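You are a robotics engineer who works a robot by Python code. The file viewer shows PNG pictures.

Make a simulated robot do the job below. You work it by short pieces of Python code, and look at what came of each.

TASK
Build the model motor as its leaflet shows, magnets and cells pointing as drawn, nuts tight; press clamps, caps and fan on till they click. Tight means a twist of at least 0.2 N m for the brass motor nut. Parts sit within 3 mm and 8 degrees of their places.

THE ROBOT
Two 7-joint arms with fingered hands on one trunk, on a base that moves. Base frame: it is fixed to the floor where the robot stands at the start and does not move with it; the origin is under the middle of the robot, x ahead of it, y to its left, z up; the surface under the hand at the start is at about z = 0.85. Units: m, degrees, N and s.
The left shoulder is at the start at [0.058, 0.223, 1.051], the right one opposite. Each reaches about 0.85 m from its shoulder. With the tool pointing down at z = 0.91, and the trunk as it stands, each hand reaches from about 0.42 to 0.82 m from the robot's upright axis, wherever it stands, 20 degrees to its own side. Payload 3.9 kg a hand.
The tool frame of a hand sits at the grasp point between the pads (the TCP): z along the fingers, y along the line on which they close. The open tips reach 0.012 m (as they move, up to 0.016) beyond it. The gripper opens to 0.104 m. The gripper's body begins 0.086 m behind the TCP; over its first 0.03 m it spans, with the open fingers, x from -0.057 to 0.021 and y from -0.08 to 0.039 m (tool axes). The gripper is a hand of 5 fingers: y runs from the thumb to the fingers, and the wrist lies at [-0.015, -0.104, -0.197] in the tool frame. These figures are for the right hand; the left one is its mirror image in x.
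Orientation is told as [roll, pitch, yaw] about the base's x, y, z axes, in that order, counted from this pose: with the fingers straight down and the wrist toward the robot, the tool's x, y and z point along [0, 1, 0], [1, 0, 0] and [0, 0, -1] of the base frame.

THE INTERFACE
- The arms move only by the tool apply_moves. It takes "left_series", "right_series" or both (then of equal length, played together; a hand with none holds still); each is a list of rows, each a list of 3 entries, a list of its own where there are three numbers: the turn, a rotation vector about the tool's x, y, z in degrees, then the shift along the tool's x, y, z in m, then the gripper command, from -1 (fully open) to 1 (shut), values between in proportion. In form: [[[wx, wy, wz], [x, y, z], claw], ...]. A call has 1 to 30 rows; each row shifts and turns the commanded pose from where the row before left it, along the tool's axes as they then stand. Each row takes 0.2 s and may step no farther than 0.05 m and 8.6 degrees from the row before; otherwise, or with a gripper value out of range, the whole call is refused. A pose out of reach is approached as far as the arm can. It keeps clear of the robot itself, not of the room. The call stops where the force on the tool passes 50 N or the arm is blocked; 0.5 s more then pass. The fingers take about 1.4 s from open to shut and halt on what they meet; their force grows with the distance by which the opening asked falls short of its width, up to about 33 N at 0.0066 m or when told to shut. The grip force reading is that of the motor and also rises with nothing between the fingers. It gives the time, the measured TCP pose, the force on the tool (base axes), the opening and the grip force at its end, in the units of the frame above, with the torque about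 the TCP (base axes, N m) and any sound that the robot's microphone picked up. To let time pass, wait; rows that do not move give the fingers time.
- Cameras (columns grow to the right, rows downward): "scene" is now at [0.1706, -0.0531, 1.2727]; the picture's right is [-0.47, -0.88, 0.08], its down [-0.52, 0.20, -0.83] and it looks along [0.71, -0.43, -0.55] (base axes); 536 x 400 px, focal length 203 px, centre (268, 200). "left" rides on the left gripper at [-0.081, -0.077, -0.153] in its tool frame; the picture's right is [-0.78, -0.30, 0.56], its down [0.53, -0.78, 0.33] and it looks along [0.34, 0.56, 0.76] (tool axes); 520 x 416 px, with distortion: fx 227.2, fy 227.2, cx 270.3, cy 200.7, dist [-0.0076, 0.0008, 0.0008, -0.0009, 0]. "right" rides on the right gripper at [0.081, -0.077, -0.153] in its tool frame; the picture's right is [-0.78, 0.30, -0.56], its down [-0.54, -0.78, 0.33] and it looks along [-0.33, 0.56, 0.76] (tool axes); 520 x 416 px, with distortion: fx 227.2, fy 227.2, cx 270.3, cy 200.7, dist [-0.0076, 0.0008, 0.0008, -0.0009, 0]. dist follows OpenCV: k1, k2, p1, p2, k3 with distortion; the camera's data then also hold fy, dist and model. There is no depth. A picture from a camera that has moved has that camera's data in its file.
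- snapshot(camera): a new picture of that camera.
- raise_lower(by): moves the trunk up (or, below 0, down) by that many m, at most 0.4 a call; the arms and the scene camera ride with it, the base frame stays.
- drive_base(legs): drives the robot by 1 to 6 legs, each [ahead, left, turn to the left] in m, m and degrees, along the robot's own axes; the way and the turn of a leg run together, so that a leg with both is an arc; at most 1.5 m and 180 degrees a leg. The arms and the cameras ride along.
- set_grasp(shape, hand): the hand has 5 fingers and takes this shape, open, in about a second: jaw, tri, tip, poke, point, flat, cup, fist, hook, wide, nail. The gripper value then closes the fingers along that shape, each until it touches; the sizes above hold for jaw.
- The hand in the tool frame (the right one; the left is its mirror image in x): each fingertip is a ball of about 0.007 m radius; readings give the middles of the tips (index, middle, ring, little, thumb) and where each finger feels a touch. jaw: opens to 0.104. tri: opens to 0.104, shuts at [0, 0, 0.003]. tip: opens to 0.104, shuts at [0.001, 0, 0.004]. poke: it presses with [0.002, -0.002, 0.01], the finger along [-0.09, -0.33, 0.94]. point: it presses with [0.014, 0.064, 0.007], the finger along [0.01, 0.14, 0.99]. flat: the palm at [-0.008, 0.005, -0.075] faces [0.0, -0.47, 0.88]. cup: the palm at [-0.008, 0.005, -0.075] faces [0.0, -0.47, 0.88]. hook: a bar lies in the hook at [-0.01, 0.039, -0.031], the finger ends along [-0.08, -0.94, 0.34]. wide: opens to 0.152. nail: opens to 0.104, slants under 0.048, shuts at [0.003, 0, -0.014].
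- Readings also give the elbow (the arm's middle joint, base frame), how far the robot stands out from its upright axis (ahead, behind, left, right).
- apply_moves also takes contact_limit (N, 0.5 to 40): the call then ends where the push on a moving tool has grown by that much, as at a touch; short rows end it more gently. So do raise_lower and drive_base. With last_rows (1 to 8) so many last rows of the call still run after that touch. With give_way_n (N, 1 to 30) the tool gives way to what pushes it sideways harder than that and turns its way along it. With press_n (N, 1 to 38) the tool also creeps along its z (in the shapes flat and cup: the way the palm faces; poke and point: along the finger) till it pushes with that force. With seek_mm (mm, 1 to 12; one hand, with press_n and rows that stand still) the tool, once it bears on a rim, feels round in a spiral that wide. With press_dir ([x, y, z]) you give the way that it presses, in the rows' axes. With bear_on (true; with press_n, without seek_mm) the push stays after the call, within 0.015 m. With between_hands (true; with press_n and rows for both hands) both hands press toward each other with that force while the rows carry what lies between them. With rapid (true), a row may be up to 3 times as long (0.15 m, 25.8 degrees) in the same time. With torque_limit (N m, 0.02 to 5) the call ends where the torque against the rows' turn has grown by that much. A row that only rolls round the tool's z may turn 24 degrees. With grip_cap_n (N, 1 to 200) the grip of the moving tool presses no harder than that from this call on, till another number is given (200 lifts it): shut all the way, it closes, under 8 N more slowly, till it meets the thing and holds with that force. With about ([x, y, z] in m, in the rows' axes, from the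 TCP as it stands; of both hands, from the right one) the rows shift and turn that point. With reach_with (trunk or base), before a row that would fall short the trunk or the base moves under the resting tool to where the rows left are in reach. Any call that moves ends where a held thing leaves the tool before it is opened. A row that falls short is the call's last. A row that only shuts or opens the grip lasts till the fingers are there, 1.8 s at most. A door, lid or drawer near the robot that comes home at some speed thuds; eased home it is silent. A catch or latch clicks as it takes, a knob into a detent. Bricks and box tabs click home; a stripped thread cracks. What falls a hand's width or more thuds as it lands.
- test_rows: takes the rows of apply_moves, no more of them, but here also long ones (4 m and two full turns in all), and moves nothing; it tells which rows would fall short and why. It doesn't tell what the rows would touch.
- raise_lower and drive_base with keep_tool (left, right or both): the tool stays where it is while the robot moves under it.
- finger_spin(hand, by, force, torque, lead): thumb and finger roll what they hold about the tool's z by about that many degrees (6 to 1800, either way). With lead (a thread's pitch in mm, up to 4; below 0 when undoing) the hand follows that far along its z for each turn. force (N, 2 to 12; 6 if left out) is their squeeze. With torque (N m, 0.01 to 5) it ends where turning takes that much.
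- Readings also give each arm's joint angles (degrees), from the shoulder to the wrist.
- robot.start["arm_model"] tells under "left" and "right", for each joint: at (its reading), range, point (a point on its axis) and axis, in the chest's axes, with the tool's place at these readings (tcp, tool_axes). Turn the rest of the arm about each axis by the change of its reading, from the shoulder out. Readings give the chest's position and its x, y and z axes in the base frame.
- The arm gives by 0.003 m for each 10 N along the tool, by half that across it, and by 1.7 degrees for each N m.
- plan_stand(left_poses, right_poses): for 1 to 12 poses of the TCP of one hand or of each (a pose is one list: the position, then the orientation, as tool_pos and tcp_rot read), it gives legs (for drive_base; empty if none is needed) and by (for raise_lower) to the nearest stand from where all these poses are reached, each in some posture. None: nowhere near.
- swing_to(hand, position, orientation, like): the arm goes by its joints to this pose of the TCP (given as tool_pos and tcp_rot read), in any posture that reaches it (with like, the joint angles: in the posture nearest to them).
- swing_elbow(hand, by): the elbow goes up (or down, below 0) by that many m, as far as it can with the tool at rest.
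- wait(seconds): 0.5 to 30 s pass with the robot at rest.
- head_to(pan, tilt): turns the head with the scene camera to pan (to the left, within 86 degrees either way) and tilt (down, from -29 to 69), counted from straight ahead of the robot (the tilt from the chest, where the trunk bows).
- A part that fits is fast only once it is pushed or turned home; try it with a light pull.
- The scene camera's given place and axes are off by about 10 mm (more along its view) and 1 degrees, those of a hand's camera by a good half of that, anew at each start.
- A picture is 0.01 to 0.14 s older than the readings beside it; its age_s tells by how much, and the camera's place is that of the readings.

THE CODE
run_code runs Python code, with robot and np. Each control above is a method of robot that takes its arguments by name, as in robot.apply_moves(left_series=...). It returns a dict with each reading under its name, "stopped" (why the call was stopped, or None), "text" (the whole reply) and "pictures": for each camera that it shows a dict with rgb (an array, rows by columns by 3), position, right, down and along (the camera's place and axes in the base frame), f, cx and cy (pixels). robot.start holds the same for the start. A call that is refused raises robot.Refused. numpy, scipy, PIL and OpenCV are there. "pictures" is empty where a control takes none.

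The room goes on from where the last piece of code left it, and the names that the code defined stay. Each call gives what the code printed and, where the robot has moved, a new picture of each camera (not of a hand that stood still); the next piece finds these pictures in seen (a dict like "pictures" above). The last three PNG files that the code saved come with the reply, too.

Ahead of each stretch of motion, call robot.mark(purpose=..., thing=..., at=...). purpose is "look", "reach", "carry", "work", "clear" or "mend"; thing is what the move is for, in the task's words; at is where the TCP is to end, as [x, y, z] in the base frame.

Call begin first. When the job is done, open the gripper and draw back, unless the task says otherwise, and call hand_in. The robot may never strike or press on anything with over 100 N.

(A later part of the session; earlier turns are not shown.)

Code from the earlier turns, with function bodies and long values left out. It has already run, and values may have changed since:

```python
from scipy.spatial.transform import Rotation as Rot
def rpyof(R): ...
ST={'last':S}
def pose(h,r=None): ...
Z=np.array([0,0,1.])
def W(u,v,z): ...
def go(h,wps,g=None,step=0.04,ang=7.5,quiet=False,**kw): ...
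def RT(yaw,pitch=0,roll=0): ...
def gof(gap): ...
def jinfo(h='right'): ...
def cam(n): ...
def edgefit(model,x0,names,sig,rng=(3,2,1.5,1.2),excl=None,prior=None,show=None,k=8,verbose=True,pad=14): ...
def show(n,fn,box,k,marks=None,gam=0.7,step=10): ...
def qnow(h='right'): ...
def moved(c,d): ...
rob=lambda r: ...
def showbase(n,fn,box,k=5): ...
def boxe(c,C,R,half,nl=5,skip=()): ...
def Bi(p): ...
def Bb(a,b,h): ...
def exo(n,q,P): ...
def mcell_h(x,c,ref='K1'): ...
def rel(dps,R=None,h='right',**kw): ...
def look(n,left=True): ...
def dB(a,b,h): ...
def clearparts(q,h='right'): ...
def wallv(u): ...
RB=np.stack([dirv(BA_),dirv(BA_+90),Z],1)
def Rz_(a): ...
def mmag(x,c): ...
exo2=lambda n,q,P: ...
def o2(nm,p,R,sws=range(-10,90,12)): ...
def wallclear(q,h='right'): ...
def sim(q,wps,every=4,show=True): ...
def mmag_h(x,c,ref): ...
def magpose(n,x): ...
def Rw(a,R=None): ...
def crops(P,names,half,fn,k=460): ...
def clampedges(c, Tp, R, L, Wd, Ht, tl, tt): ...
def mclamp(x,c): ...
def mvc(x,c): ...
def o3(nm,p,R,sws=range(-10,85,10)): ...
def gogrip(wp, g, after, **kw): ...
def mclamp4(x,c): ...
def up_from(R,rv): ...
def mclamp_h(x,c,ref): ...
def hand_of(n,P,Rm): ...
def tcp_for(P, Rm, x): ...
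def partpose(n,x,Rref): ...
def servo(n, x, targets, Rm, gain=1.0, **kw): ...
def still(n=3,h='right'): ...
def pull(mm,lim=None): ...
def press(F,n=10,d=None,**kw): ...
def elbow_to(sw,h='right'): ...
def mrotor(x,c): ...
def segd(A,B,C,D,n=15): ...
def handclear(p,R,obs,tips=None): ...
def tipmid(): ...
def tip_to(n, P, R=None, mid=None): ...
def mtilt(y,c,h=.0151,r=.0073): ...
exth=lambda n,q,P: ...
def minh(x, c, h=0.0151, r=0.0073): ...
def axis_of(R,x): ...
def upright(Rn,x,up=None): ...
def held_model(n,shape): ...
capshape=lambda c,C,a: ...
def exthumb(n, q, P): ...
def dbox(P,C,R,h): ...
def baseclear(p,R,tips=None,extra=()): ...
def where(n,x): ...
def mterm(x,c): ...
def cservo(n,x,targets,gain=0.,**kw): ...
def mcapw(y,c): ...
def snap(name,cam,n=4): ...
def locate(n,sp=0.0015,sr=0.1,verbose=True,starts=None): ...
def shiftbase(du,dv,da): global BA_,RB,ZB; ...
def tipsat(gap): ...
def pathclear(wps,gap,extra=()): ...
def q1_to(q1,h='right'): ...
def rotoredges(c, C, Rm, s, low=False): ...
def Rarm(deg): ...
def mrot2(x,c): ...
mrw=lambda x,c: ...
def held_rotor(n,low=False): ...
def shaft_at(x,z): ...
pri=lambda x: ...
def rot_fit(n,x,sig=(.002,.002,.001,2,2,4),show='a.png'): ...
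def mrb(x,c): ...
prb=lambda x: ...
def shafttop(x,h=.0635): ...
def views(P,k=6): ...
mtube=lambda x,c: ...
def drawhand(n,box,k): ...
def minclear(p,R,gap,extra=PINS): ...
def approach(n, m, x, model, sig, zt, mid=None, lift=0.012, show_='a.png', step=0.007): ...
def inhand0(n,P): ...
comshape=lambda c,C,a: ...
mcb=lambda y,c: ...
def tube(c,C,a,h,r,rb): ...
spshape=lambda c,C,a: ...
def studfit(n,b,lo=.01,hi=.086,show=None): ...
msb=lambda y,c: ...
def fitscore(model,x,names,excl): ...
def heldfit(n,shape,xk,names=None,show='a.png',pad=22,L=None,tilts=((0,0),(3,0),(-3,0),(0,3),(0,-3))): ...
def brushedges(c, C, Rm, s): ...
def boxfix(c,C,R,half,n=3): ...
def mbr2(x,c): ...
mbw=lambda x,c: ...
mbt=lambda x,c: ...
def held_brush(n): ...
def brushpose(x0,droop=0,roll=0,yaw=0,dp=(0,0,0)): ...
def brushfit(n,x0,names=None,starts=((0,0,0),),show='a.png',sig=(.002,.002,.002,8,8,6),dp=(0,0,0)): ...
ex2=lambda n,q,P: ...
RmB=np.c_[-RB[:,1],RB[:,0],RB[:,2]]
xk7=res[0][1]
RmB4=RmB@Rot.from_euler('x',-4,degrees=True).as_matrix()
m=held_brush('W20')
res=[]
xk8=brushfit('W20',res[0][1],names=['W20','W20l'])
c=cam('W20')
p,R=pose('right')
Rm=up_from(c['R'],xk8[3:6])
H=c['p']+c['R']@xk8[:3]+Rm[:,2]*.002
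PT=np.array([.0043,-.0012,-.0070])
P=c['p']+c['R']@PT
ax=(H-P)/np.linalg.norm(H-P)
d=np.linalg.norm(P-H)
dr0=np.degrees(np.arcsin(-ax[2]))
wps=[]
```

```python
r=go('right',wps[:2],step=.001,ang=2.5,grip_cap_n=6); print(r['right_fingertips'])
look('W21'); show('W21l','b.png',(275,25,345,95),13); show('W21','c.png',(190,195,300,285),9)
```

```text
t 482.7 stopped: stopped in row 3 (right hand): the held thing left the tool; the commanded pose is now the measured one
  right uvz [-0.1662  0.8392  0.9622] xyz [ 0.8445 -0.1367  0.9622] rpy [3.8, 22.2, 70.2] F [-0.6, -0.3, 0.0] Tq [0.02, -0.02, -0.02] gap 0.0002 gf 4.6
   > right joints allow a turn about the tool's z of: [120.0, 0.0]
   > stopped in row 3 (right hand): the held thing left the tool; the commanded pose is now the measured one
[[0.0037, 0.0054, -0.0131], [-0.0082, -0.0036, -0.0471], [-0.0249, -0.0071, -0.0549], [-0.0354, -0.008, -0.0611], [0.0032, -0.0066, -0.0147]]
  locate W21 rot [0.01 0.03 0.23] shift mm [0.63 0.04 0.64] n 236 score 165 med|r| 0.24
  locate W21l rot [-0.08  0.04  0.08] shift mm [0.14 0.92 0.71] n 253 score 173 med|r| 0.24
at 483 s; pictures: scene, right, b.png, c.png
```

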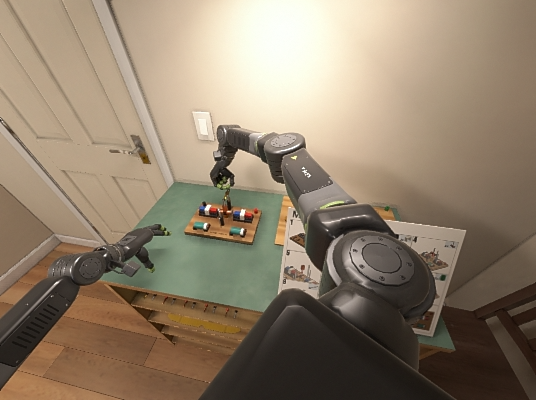

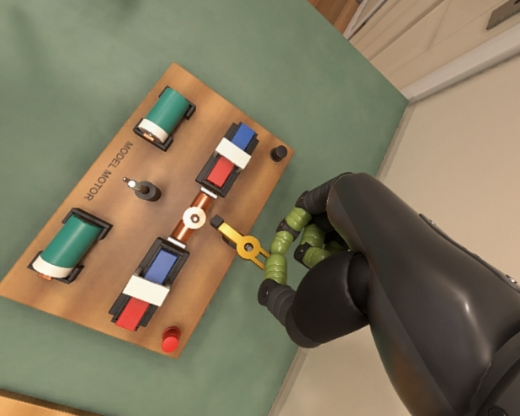

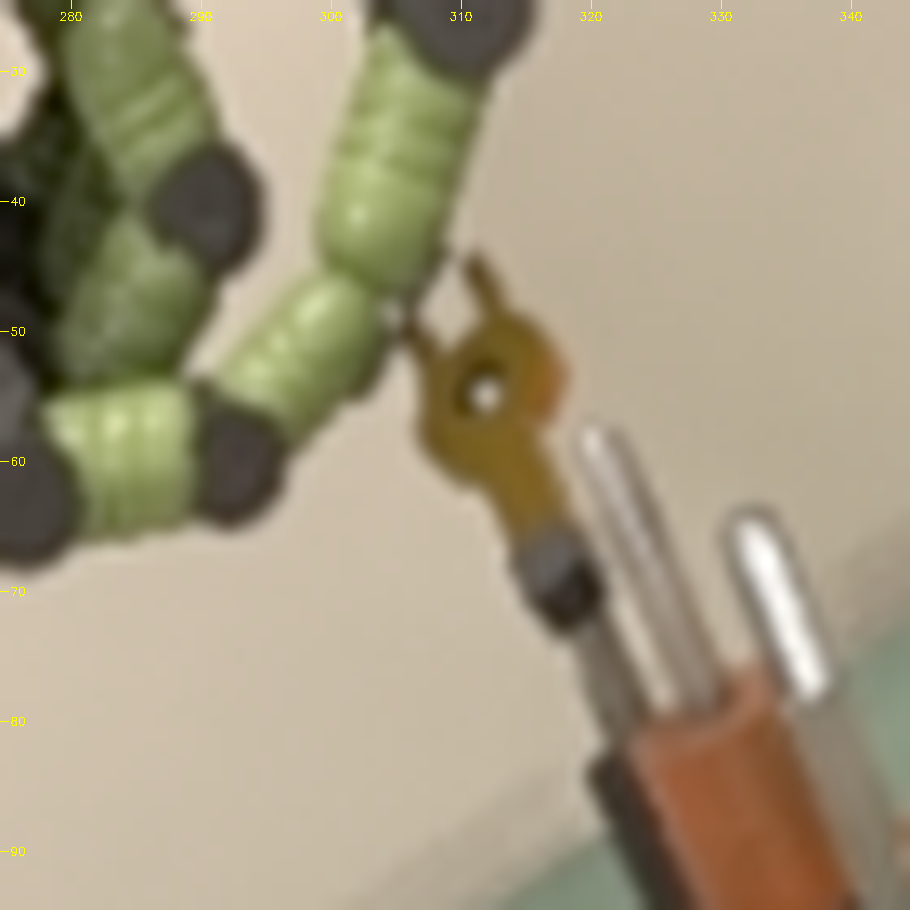

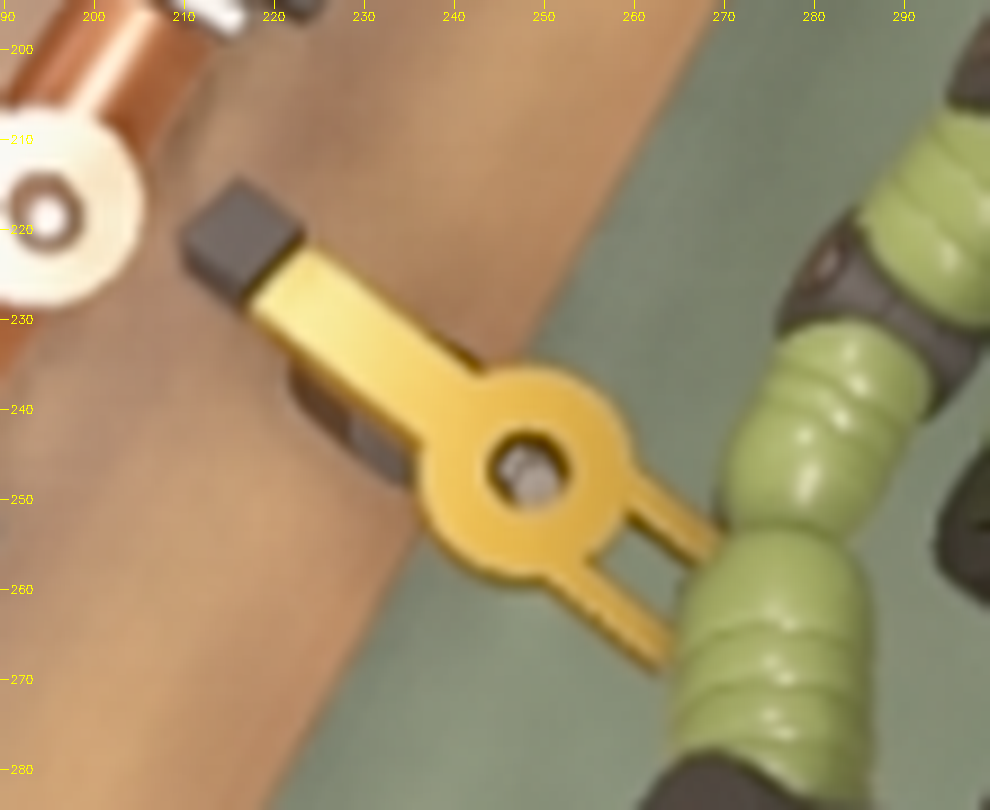

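```python
look('W22')
def worldfit(n,starts,h=.0887,b=.046,Rref=None,show_='a.png'):
    Rref=RmB if Rref is None else Rref
    c=cam(n); m=held_brush(n); res=[]
    for yw,dr,ro in starts:
        Rm=Rref@Rot.from_euler('ZYX',[yw,dr,ro],degrees=True).as_matrix(); C=Bb(0,b,h)
        x0=np.r_[c['R'].T@(C-c['p']),Rot.from_matrix(c['R'].T@Rm@np.array([[0,1,0],[1,0,0],[0,0,-1.]]).T).as_rotvec(degrees=True)]
        x=edgefit(m,x0,[n,n+'l'],(.003,.003,.003,12,12,8),excl=exthumb,verbose=False); Rm=up_from(c['R'],x[3:6])
        res.append((fitscore(m,x,[n,n+'l'],exthumb),x,Rot.from_matrix(Rref.T@Rm).as_euler('ZYX',degrees=True)))
    res.sort(key=lambda t:-t[0])
    for s,x,e in res[:4]: print(round(s),(1e3*Bi(c['p']+c['R']@x[:3])).round(1),e.round(1))
    x=brushfit(n,res[0][1],names=[n,n+'l'],show=show_); return c['p']+c['R']@x[:3],up_from(c['R'],x[3:6])
Cw,Rw=worldfit('W22',[(y,d,r_) for y in (-14,-6) for d in (26,34,42) for r_ in (5,15,25)])
c=cam('W22'); t=np.array(ST['last']['right_fingertips'])
for i in (0,4): print('tip',(1e3*Bi(c['p']+c['R']@t[i])).round(1))
for sg in (1,-1): print('prong end top',(1e3*Bi(Cw+Rw@np.array([-.019,sg*.0046,.004]))).round(1))
print('carbon',(1e3*Bi(Cw+Rw@np.array([.036,0,0]))).round(1)); print(ST['last']['clock'])
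```

```text
locate W22 rot [0.03 0.01 0.23] shift mm [0.73 0.06 0.7 ] n 236 score 164 med|r| 0.24
  locate W22l rot [-0.08  0.04  0.09] shift mm [0.15 0.84 0.78] n 256 score 173 med|r| 0.25
146 [ 0.2 46.4 87.5] [-10.3  24.5   8.6]
146 [ 0.2 46.4 87.5] [-10.2  24.6   8.9]
146 [ 0.1 46.4 87.4] [-10.3  24.5   8.4]
145 [ 0.1 46.5 87.5] [-10.3  24.9   7.1]
fit [  0.0189  -0.0004   0.0043   9.6915 -27.8553 -72.243 ] +- [0.0002 0.0002 0.0003 1.4397 1.8501 0.4327] n [97, 107]
  score 147 hole [-0.1637  0.8201  0.9602] [ 0.2 46.4 87.5] heading(table) -99.5 droop 24.6 roll 7.5 carbon end z 0.9452
tip [-11.3  62.8 100.5]
tip [ -0.8  63.4 106.5]
prong end top [ 6.9 60.8 99.6]
prong end top [-2.  63.  98.4]
carbon [-5.7 14.2 72.5]
482.7
at 483 s; pictures: a.png
```

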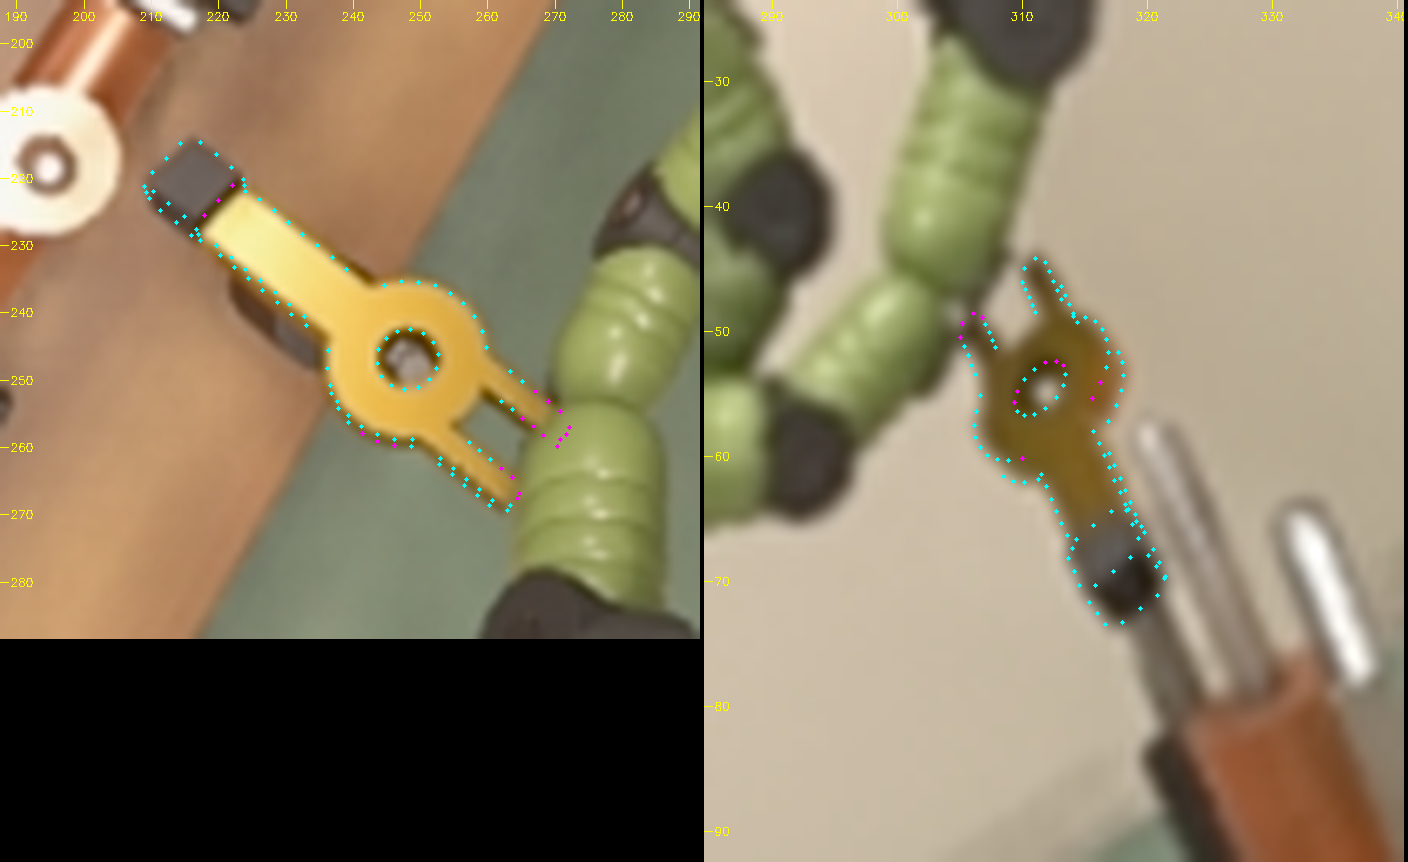

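```python
r=rel([dB(-.3,0,-2),dB(-1.5,0,-5)],step=.001)
look('W23')
Cw,Rw=worldfit('W23',[(y,d,r_) for y in (-14,-6) for d in (8,14,20) for r_ in (5,15)],h=.087)
c=cam('W23'); t=np.array(ST['last']['right_fingertips'])
for i in (0,4): print('tip',(1e3*Bi(c['p']+c['R']@t[i])).round(1))
for sg in (1,-1): print('prong end top',(1e3*Bi(Cw+Rw@np.array([-.019,sg*.0046,.004]))).round(1))
show('W23l','b.png',(275,25,355,105),11)
```

```text
t 484.5 stopped: None
  right uvz [-0.1649  0.8386  0.9577] xyz [ 0.8435 -0.1378  0.9577] rpy [3.7, 22.1, 70.3] F [0.5, 0.2, -1.0] Tq [-0.02, -0.02, 0.01] gap 0.0002 gf 6.2
   > right joints allow a turn about the tool's z of: [110.0, 0.0]
  locate W23 rot [-0.01  0.03  0.16] shift mm [-1.19  0.    0.59] n 241 score 166 med|r| 0.25
  locate W23l rot [-0.07  0.05  0.08] shift mm [ 0.3  -0.18 -0.58] n 247 score 170 med|r| 0.23
138 [ 0.2 46.9 85.4] [-20.7  18.    3.8]
138 [-0.  47.  85.3] [-20.7  17.9  -0.3]
137 [ 0.3 46.8 85.5] [-20.8  18.2   4.9]
130 [-0.2 47.  85.2] [-20.6  17.5  -2.8]
fit [  0.0181  -0.0021   0.002    2.0521 -22.0672 -64.8765] +- [0.0002 0.0002 0.0002 1.2765 1.7449 0.4287] n [102, 108]
  score 137 hole [-0.1635  0.8204  0.9583] [ 0.4 46.8 85.6] heading(table) -110.0 droop 18.3 roll 5.5 carbon end z 0.9470
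tip [-10.5  60.7  97.2]
tip [ -1.6  63.1 103.5]
prong end top [10.2 60.8 95.8]
prong end top [ 1.8 64.3 94.9]
at 485 s; pictures: scene, right, a.png, b.png
```

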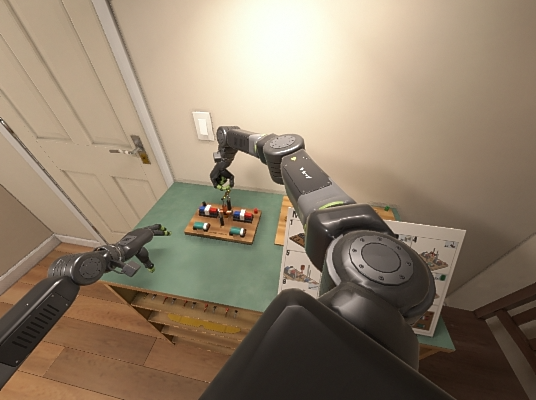

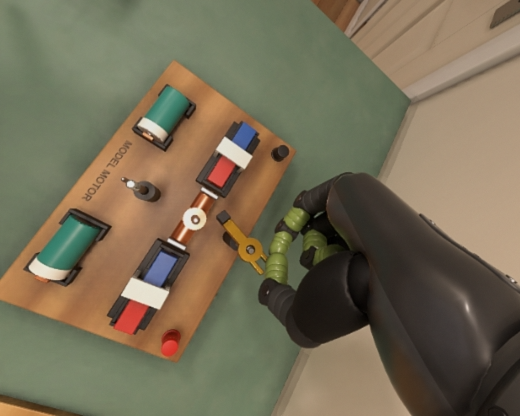

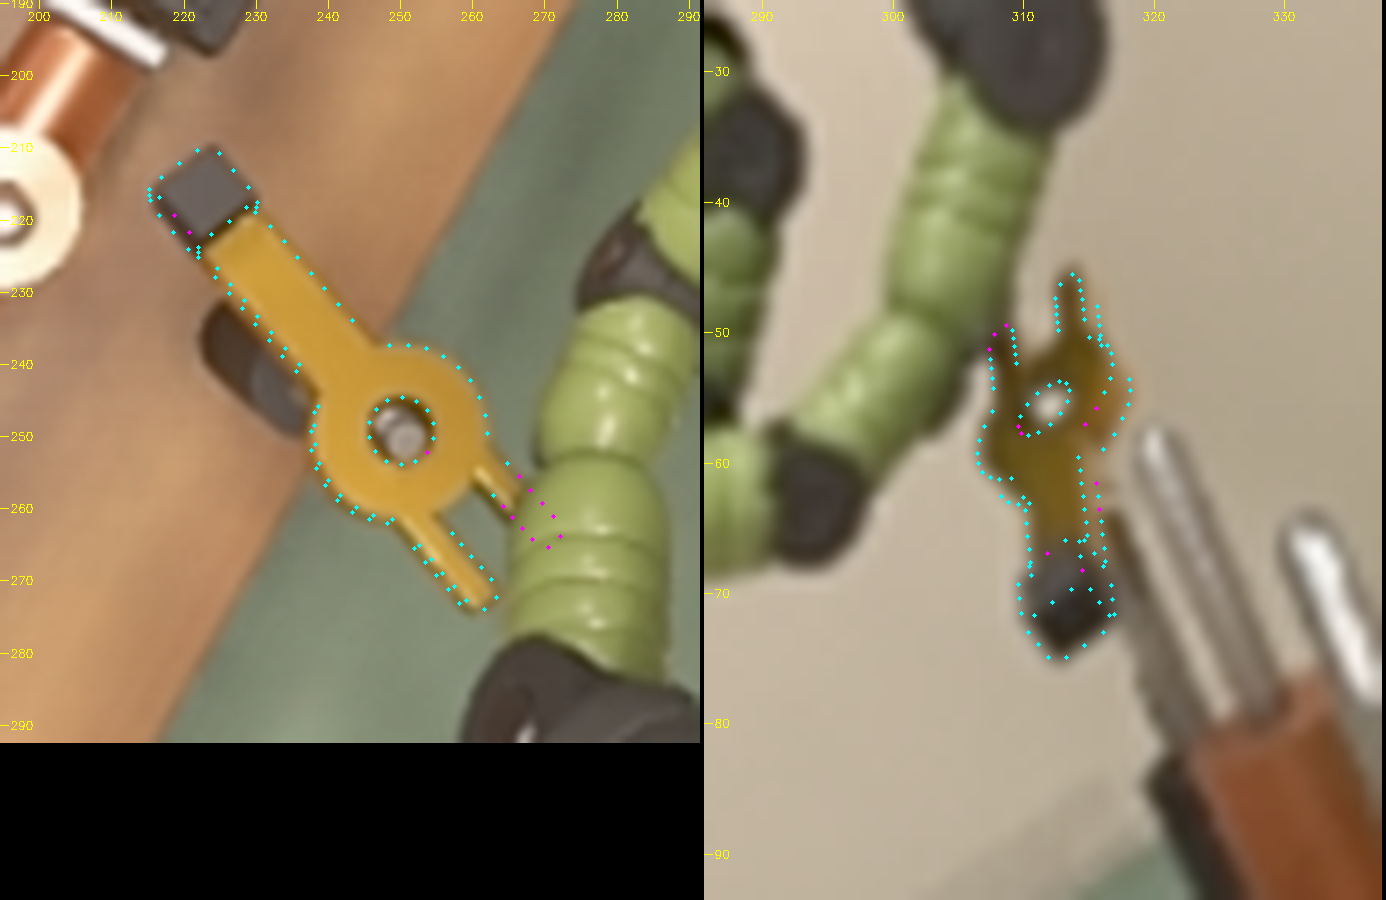

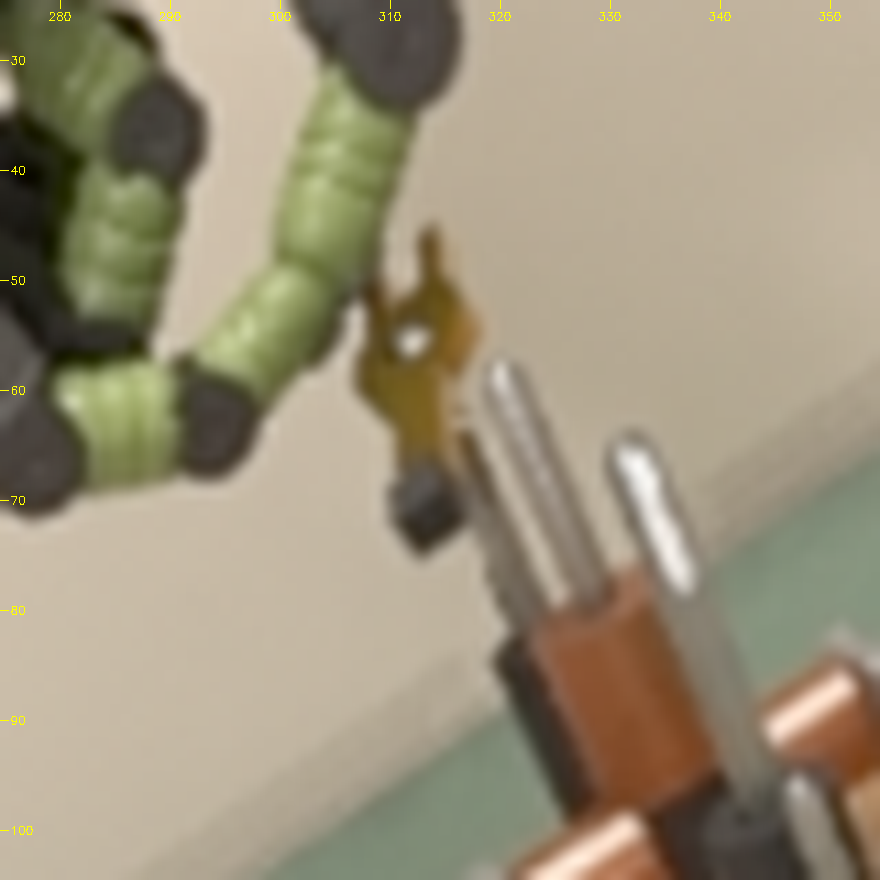

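```python
p,R=pose('right'); Rg=RT(90.9,0,3); NM=np.array([.0033,-.001,-.0076])
pA=tip_to('W23',Bb(.003,.0595,.102),Rg,mid=NM)
r=gogrip([(p+Z*.007,R),(pA,Rg)],gof(.024),1); jinfo('right')
look('W24')
Cw,Rw=worldfit('W24',[(y,d,r_) for y in (-22,-15) for d in (14,20) for r_ in (0,8)],h=.0855)
c=cam('W24'); t=np.array(ST['last']['right_fingertips'])
for i in (0,4): print('tip',(1e3*Bi(c['p']+c['R']@t[i])).round(1))
for sg in (1,-1): print('prong end top',(1e3*Bi(Cw+Rw@np.array([-.019,sg*.0062,.004]))).round(1))
```

```text
t 486.6 stopped: None
  right uvz [-0.1611  0.8345  0.9676] xyz [ 0.8383 -0.1399  0.9676] rpy [3.3, 0.0, 70.5] F [-0.7, -0.1, 1.1] Tq [-0.01, -0.04, 0.0] gap 0.0235 gf 0.0
   > right joints allow a turn about the tool's z of: [150.0, -30.0]
  joints [79.1, 61.8, -91.1, 56.8, 119.9, -50.8, -45.1] sw 83 clear 61 tips [[0.0033, 0.0192, -0.0145], [-0.0089, -0.0042, -0.0477], [-0.0251, -0.0074, -0.0559], [-0.036, -0.0091, -0.0614], [0.003, -0.0198, -0.0145]] trunk [-0.375, 0.017]
  locate W24 rot [ 0.07 -0.07  0.21] shift mm [-0.92  1.34 -0.9 ] n 241 score 165 med|r| 0.26
  locate W24l rot [-0.05  0.04  0.09] shift mm [ 0.25 -0.16 -0.6 ] n 247 score 175 med|r| 0.22
149 [ 0.7 46.5 85.9] [-20.3  20.2   1.8]
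148 [ 0.7 46.5 85.9] [-20.4  20.3   1.9]
147 [ 0.7 46.4 85.9] [-20.3  20.2   2. ]
147 [ 0.7 46.4 85.9] [-20.3  20.2   2. ]
fit [  0.0152   0.0015   0.0089  20.8975 -13.2563 -67.8605] +- [0.0002 0.0002 0.0002 0.9829 1.205  0.4983] n [112, 104]
  score 147 hole [-0.1632  0.8202  0.9587] [ 0.7 46.5 86. ] heading(table) -109.4 droop 20.2 roll 1.9 carbon end z 0.9463
tip [-17.   59.6 108.7]
tip [ 22.   60.  108.6]
prong end top [12.1 59.7 96.5]
prong end top [ 0.5 64.2 96.1]
at 487 s; pictures: scene, right, a.png
```

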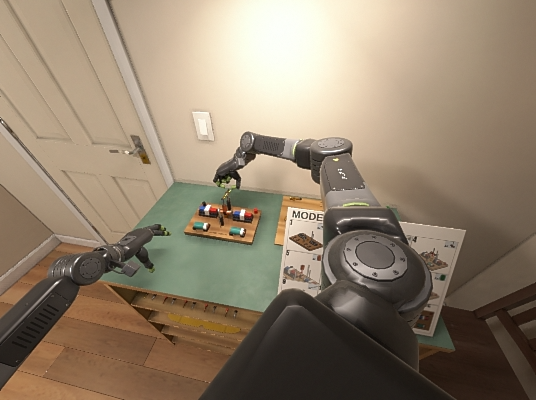

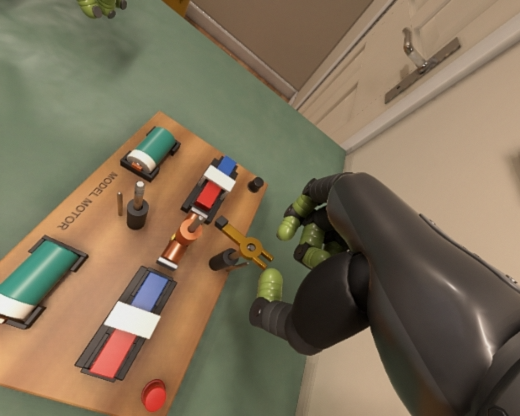

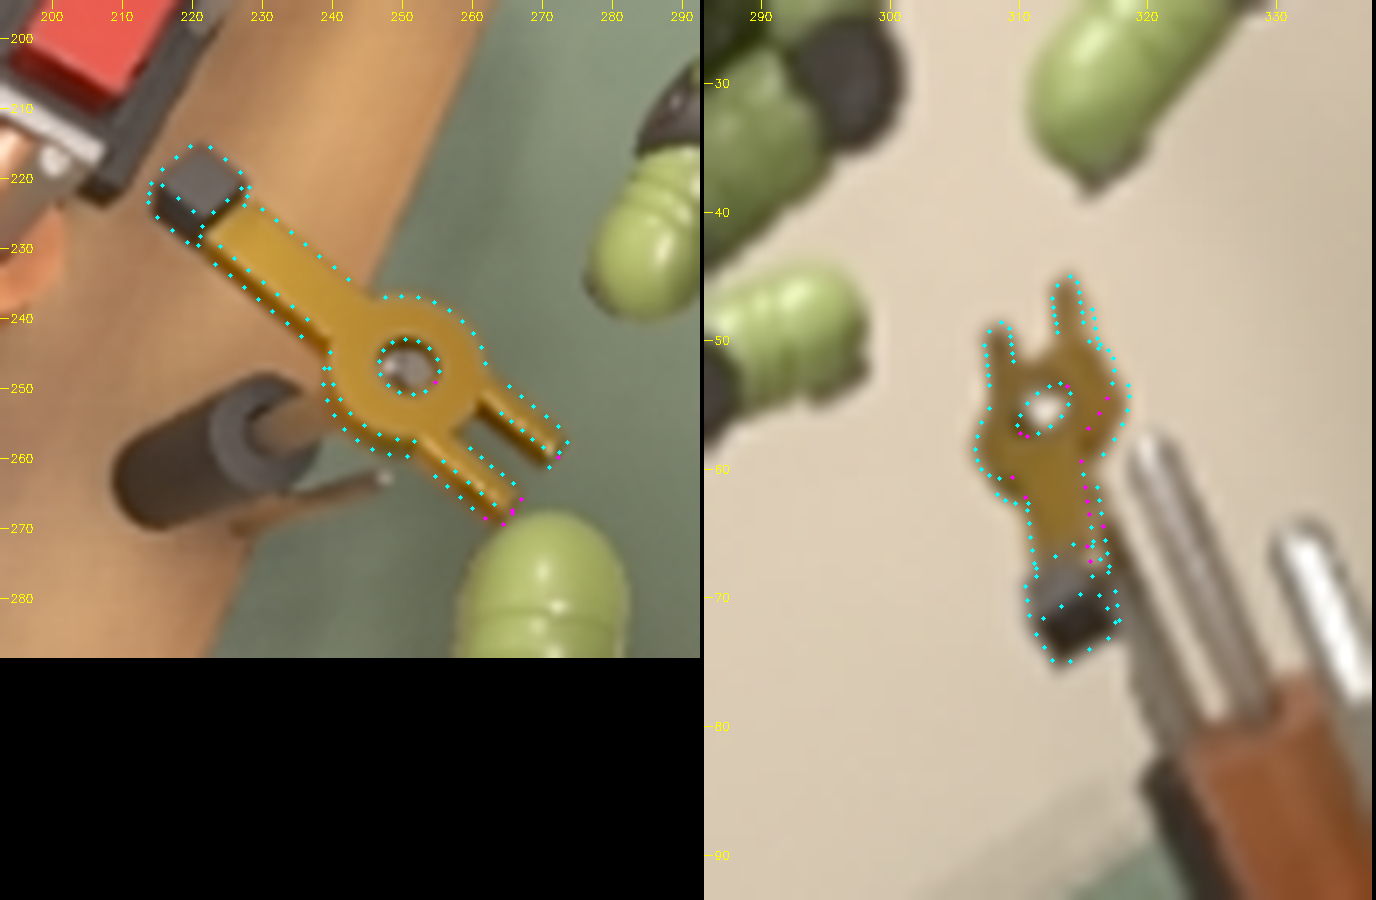

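```python
robot.mark(purpose='carry',thing='brush',at=Bb(0,.062,.04).tolist())
R=pose('right')[1]; TM=np.array([.0033,-.0012,-.0145])
p1=tip_to('W24',Bb(.003,.0592,.0980),mid=TM); p2=tip_to('W24',Bb(0,.0592,.0975),mid=TM)
r=go('right',[(p1,R)],step=.005)
r=go('right',[(p2,R)],g=gof(.0098),step=.0006); print(r['right_fingertips'])
look('W25')
Cw,Rw=worldfit('W25',[(y,d,r_) for y in (-6,0) for d in (14,20) for r_ in (0,8)],h=.085)
c=cam('W25'); t=np.array(ST['last']['right_fingertips'])
for i in (0,4): print('tip',(1e3*Bi(c['p']+c['R']@t[i])).round(1))
for sg in (1,-1): print('prong end top',(1e3*Bi(Cw+Rw@np.array([-.019,sg*.0062,.004]))).round(1))
```

```text
t 487.9 stopped: None
  right uvz [-0.1624  0.8357  0.9574] xyz [ 0.8399 -0.1391  0.9574] rpy [3.3, 0.0, 70.5] F [0.6, 0.5, -0.1] Tq [0.04, 0.0, -0.02] gap 0.0235 gf 0.0
   > right joints allow a turn about the tool's z of: [150.0, -30.0]
t 490.1 stopped: None
  right uvz [-0.1635  0.8327  0.9555] xyz [ 0.8375 -0.137   0.9555] rpy [3.3, 0.0, 70.5] F [0.1, -0.6, 0.3] Tq [0.02, -0.04, 0.0] gap 0.0108 gf 0.0
   > right joints allow a turn about the tool's z of: [150.0, -30.0]
[[0.0029, 0.0128, -0.0142], [-0.0089, -0.0042, -0.0477], [-0.0253, -0.0065, -0.0549], [-0.0366, -0.0081, -0.0624], [0.0029, -0.0127, -0.0152]]
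  locate W25 rot [ 0.01 -0.04  0.19] shift mm [-0.54  0.58 -1.06] n 246 score 172 med|r| 0.24
  locate W25l rot [-0.06  0.05  0.08] shift mm [ 0.35 -0.1  -0.51] n 248 score 173 med|r| 0.23
61 [ 0.6 47.  84. ] [-7.5 18.8  1.8]
58 [ 0.5 47.  83.8] [-7.2 20.5  0.8]
46 [ 0.6 47.  83.5] [ 2.1 12.1  6.7]
44 [ 0.3 47.  83.6] [ 2.5 14.2  3.1]
fit [  0.0127  -0.0005  -0.0013  20.7501 -16.9445 -80.848 ] +- [0.0003 0.0003 0.0004 2.2231 2.6331 0.9243] n [40, 64]
  score 59 hole [-0.1633  0.8207  0.9565] [ 0.6 47.  83.8] heading(table) -96.3 droop 21.3 roll 1.2 carbon end z 0.9434
tip [-12.7  57.5  96.1]
tip [12.8 57.6 97.1]
prong end top [ 8.7 62.3 94.6]
prong end top [-3.6 64.  94.3]
at 490 s; pictures: scene, right, a.png
```

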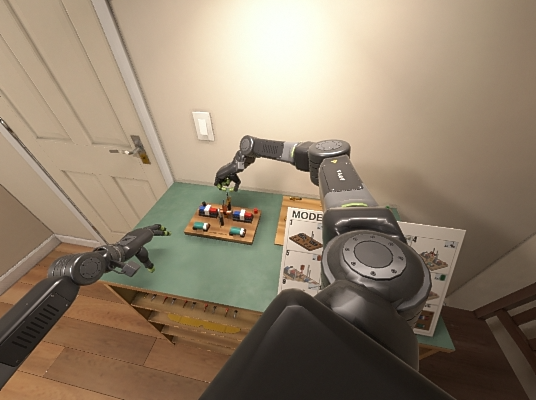

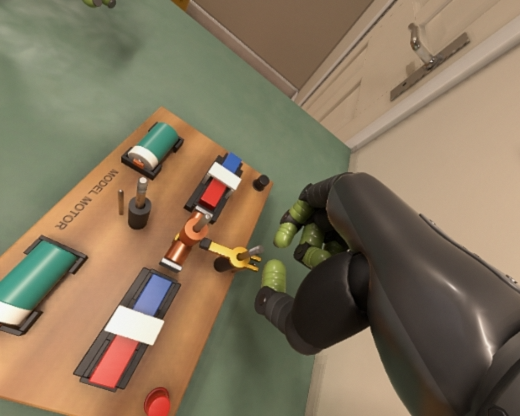

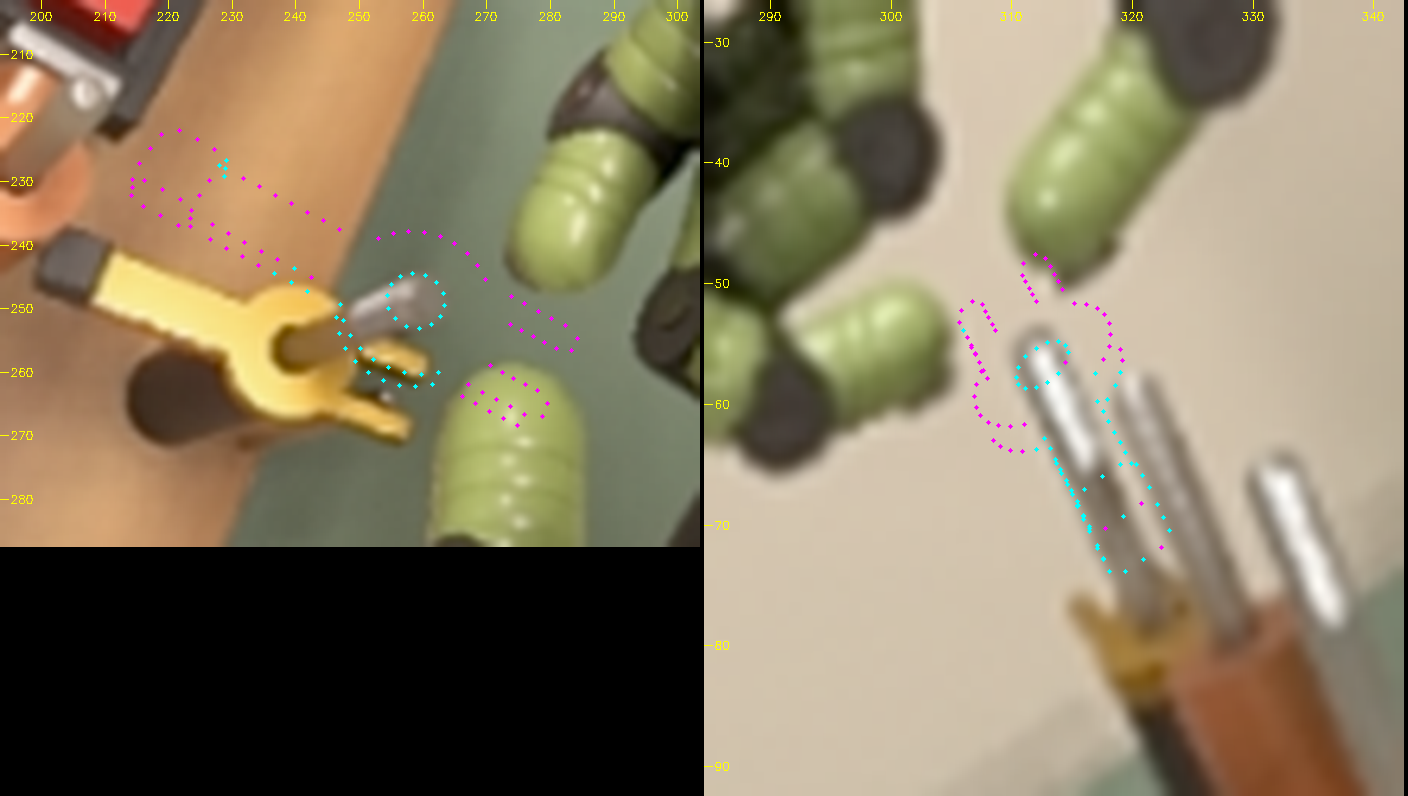

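```python
look('W26')
for h in (.046,.050):
    Cw,Rw=worldfit('W26',[(y,d,r_) for y in (4,10) for d in (2,10,18) for r_ in (-6,4)],h=h)
for sg in (1,-1): print('prong end bottom',(1e3*Bi(Cw+Rw@np.array([-.015,sg*.0029,0]))).round(1))
show('W26l','b.png',(295,50,355,110),15); show('W26','c.png',(180,215,280,295),10)
```

```text
locate W26 rot [ 0.01 -0.03  0.2 ] shift mm [-0.58  0.56 -1.12] n 244 score 172 med|r| 0.22
  locate W26l rot [-0.06  0.06  0.08] shift mm [ 0.33 -0.18 -0.48] n 252 score 174 med|r| 0.22
126 [ 0.6 45.6 48.6] [ 5.7  4.7 -1.4]
125 [ 0.6 45.7 48.5] [ 5.6  5.  -1.3]
125 [ 0.6 45.7 48.5] [ 5.6  4.7 -1.1]
124 [ 0.4 46.1 48.1] [ 4.6  8.3 -0.6]
fit [  0.012   -0.0006   0.0339   5.7628  -6.6959 -95.3106] +- [0.0001 0.0002 0.0002 1.6785 1.5664 0.3329] n [110, 93]
  score 125 hole [-0.1633  0.8193  0.9212] [ 0.6 45.7 48.5] heading(table) -83.5 droop 4.6 roll -0.5 carbon end z 0.9184
126 [ 0.6 45.6 48.6] [ 5.7  4.6 -1.4]
126 [ 0.6 45.7 48.5] [ 5.5  5.1 -1.1]
125 [ 0.6 45.7 48.5] [ 5.7  4.7 -0.7]
125 [ 0.6 45.6 48.6] [ 5.6  4.7 -1.2]
fit [  0.0121  -0.0006   0.0339   5.741   -6.6658 -95.3114] +- [0.0001 0.0002 0.0002 1.6851 1.5748 0.3317] n [109, 91]
  score 124 hole [-0.1633  0.8193  0.9212] [ 0.6 45.6 48.5] heading(table) -83.5 droop 4.6 roll -0.5 carbon end z 0.9184
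prong end bottom [ 2.1 60.8 49.7]
prong end bottom [-3.7 60.2 49.7]
at 490 s; pictures: a.png, b.png, c.png
```

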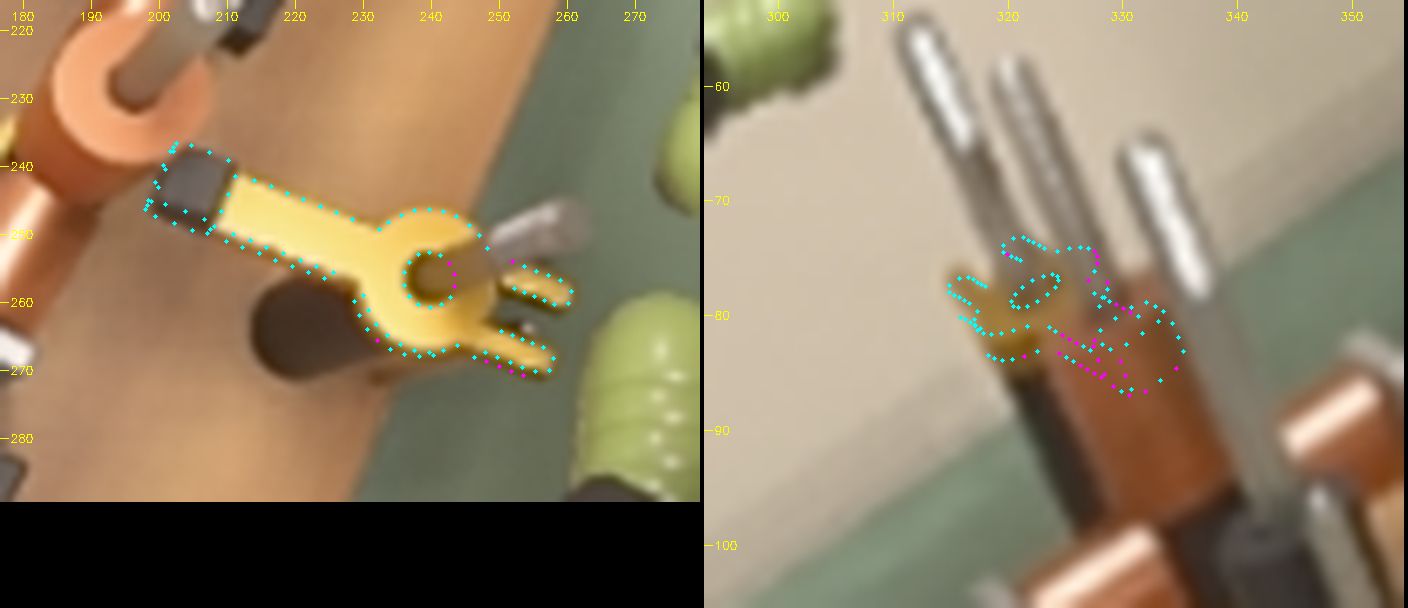

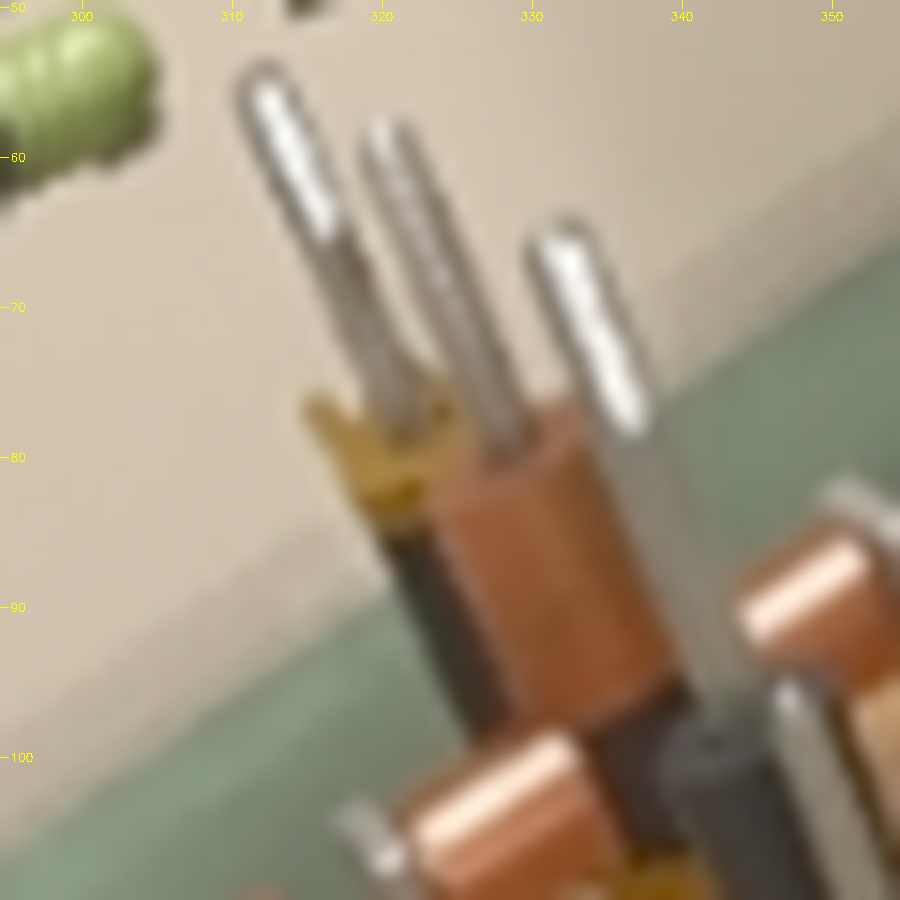

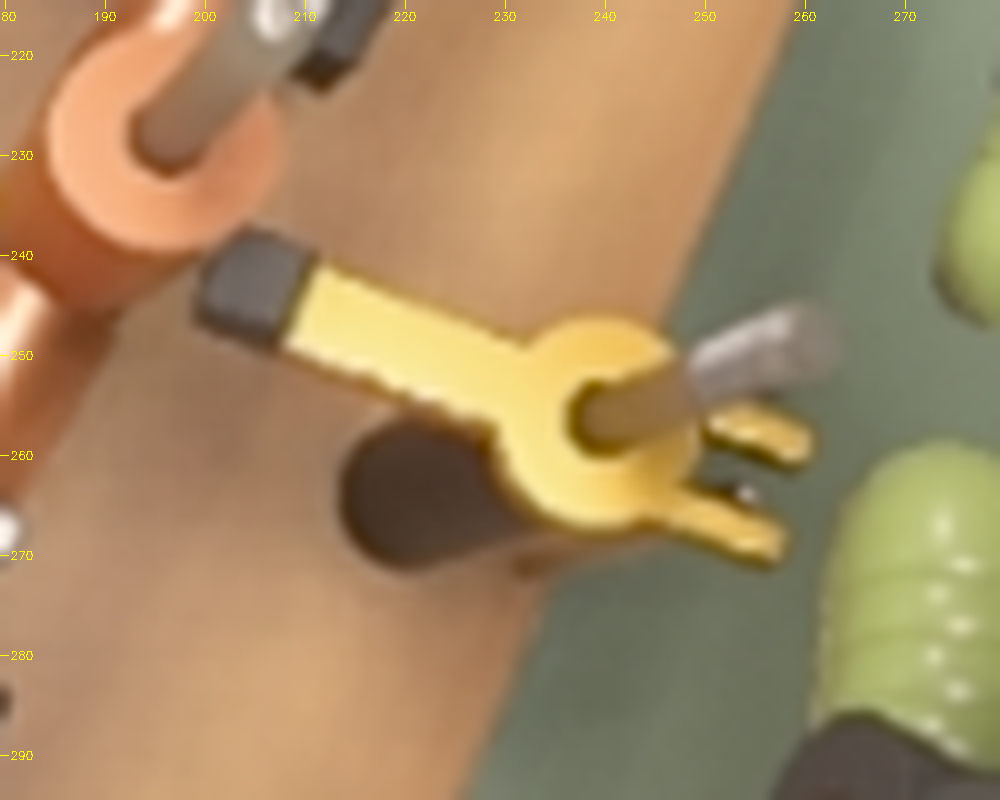

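```python
robot.mark(purpose='work',thing='brush',at=Bb(0,.062,.038).tolist())
R=pose('right')[1]; TM=np.array([.0030,-.0002,-.0145])
p1=tip_to('W26',Bb(0,.0590,.0640),mid=TM); p2=tip_to('W26',Bb(0,.0590,.0540),mid=TM)
print(baseclear(p2,R))
r=go('right',[(p1,R)],g=gof(.0085),step=.008)
r=go('right',[(p2,R)],step=.002,contact_limit=1.5)
look('W27')
Cw,Rw=worldfit('W27',[(y,d,r_) for y in (0,5) for d in (-5,0,5) for r_ in (0,)],h=.046)
c=cam('W27'); t=np.array(ST['last']['right_fingertips'])
for i in (0,4): print('tip',(1e3*Bi(c['p']+c['R']@t[i])).round(1))
```

```text
{12: (np.float64(2.5), 12), 'studB': (np.float64(4.7), 12)}
t 491.8 stopped: None
  right uvz [-0.1638  0.8344  0.9237] xyz [ 0.8392 -0.1373  0.9237] rpy [3.3, 0.0, 70.5] F [1.3, 0.7, 0.3] Tq [-0.01, 0.01, 0.02] gap 0.0087 gf 0.1
   > right joints allow a turn about the tool's z of: [20.0, -20.0]
t 493.4 stopped: None
  right uvz [-0.1637  0.8348  0.9131] xyz [ 0.8395 -0.1375  0.9131] rpy [3.3, 0.0, 70.5] F [-0.5, 0.8, -0.1] Tq [0.02, 0.01, 0.02] gap 0.0088 gf 0.0
   > right_touch: [-, -, -, -, [0.0039, -0.0058, -0.0098]]
   > right joints allow a turn about the tool's z of: [20.0, -20.0]
  locate W27 rot [ 0.03 -0.02  0.16] shift mm [-1.1   0.07 -0.88] n 221 score 139 med|r| 0.31
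  locate W27l rot [-0.06  0.05  0.08] shift mm [ 0.38 -0.   -0.6 ] n 250 score 170 med|r| 0.23
88 [ 0.4 46.  46. ] [ 4.3 -4.4  0.8]
87 [ 0.1 46.6 45.3] [ 3.1 -1.6  0.2]
73 [-0.9 47.7 43.6] [ 0.7  3.4 -2.4]
73 [-1.  47.7 43.4] [ 0.7  3.5 -2.2]
fit [  0.0155  -0.0011  -0.0056  -0.0889   1.7706 -94.0917] +- [0.0002 0.0002 0.0002 1.4863 1.3555 0.3536] n [87, 71]
  score 88 hole [-0.1635  0.8197  0.9187] [ 0.4 46.  46. ] heading(table) -84.8 droop -4.5 roll 0.7 carbon end z 0.9215
tip [-12.6  58.1  53.5]
tip [11.9 59.6 54.5]
at 494 s; pictures: scene, right, a.png
```

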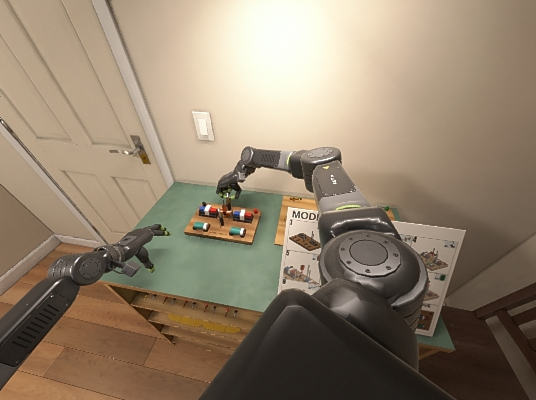

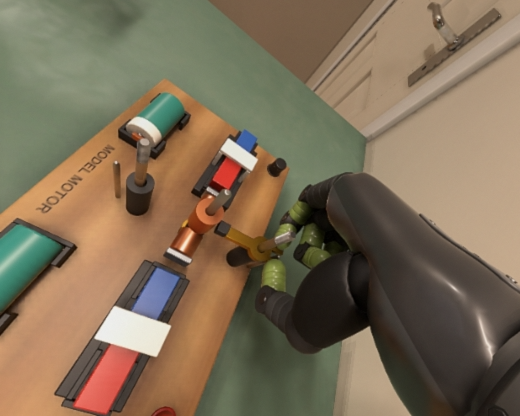

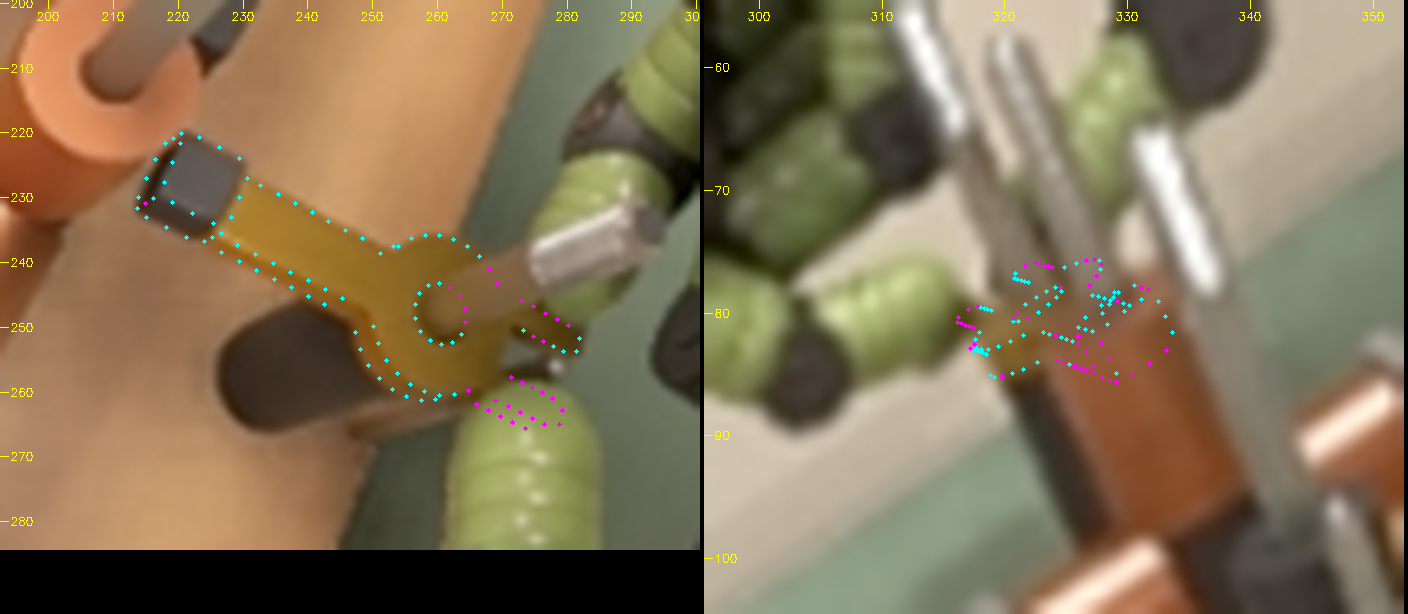

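```python
show('W24l','a.png',(225,0,345,90),8)
show('W13','b.png',(240,110,340,250),7)
c=cam('W24l'); cr=cam('W24')
print(views(W(.11,.995,.85),12))
```

```text
['G7', 'G6', 'G1', 'G1b', 'G2', 'G3', 'B6', 'B7', 'G14', 'B11', 'B12', 'B5']
at 494 s; pictures: a.png, b.png
```

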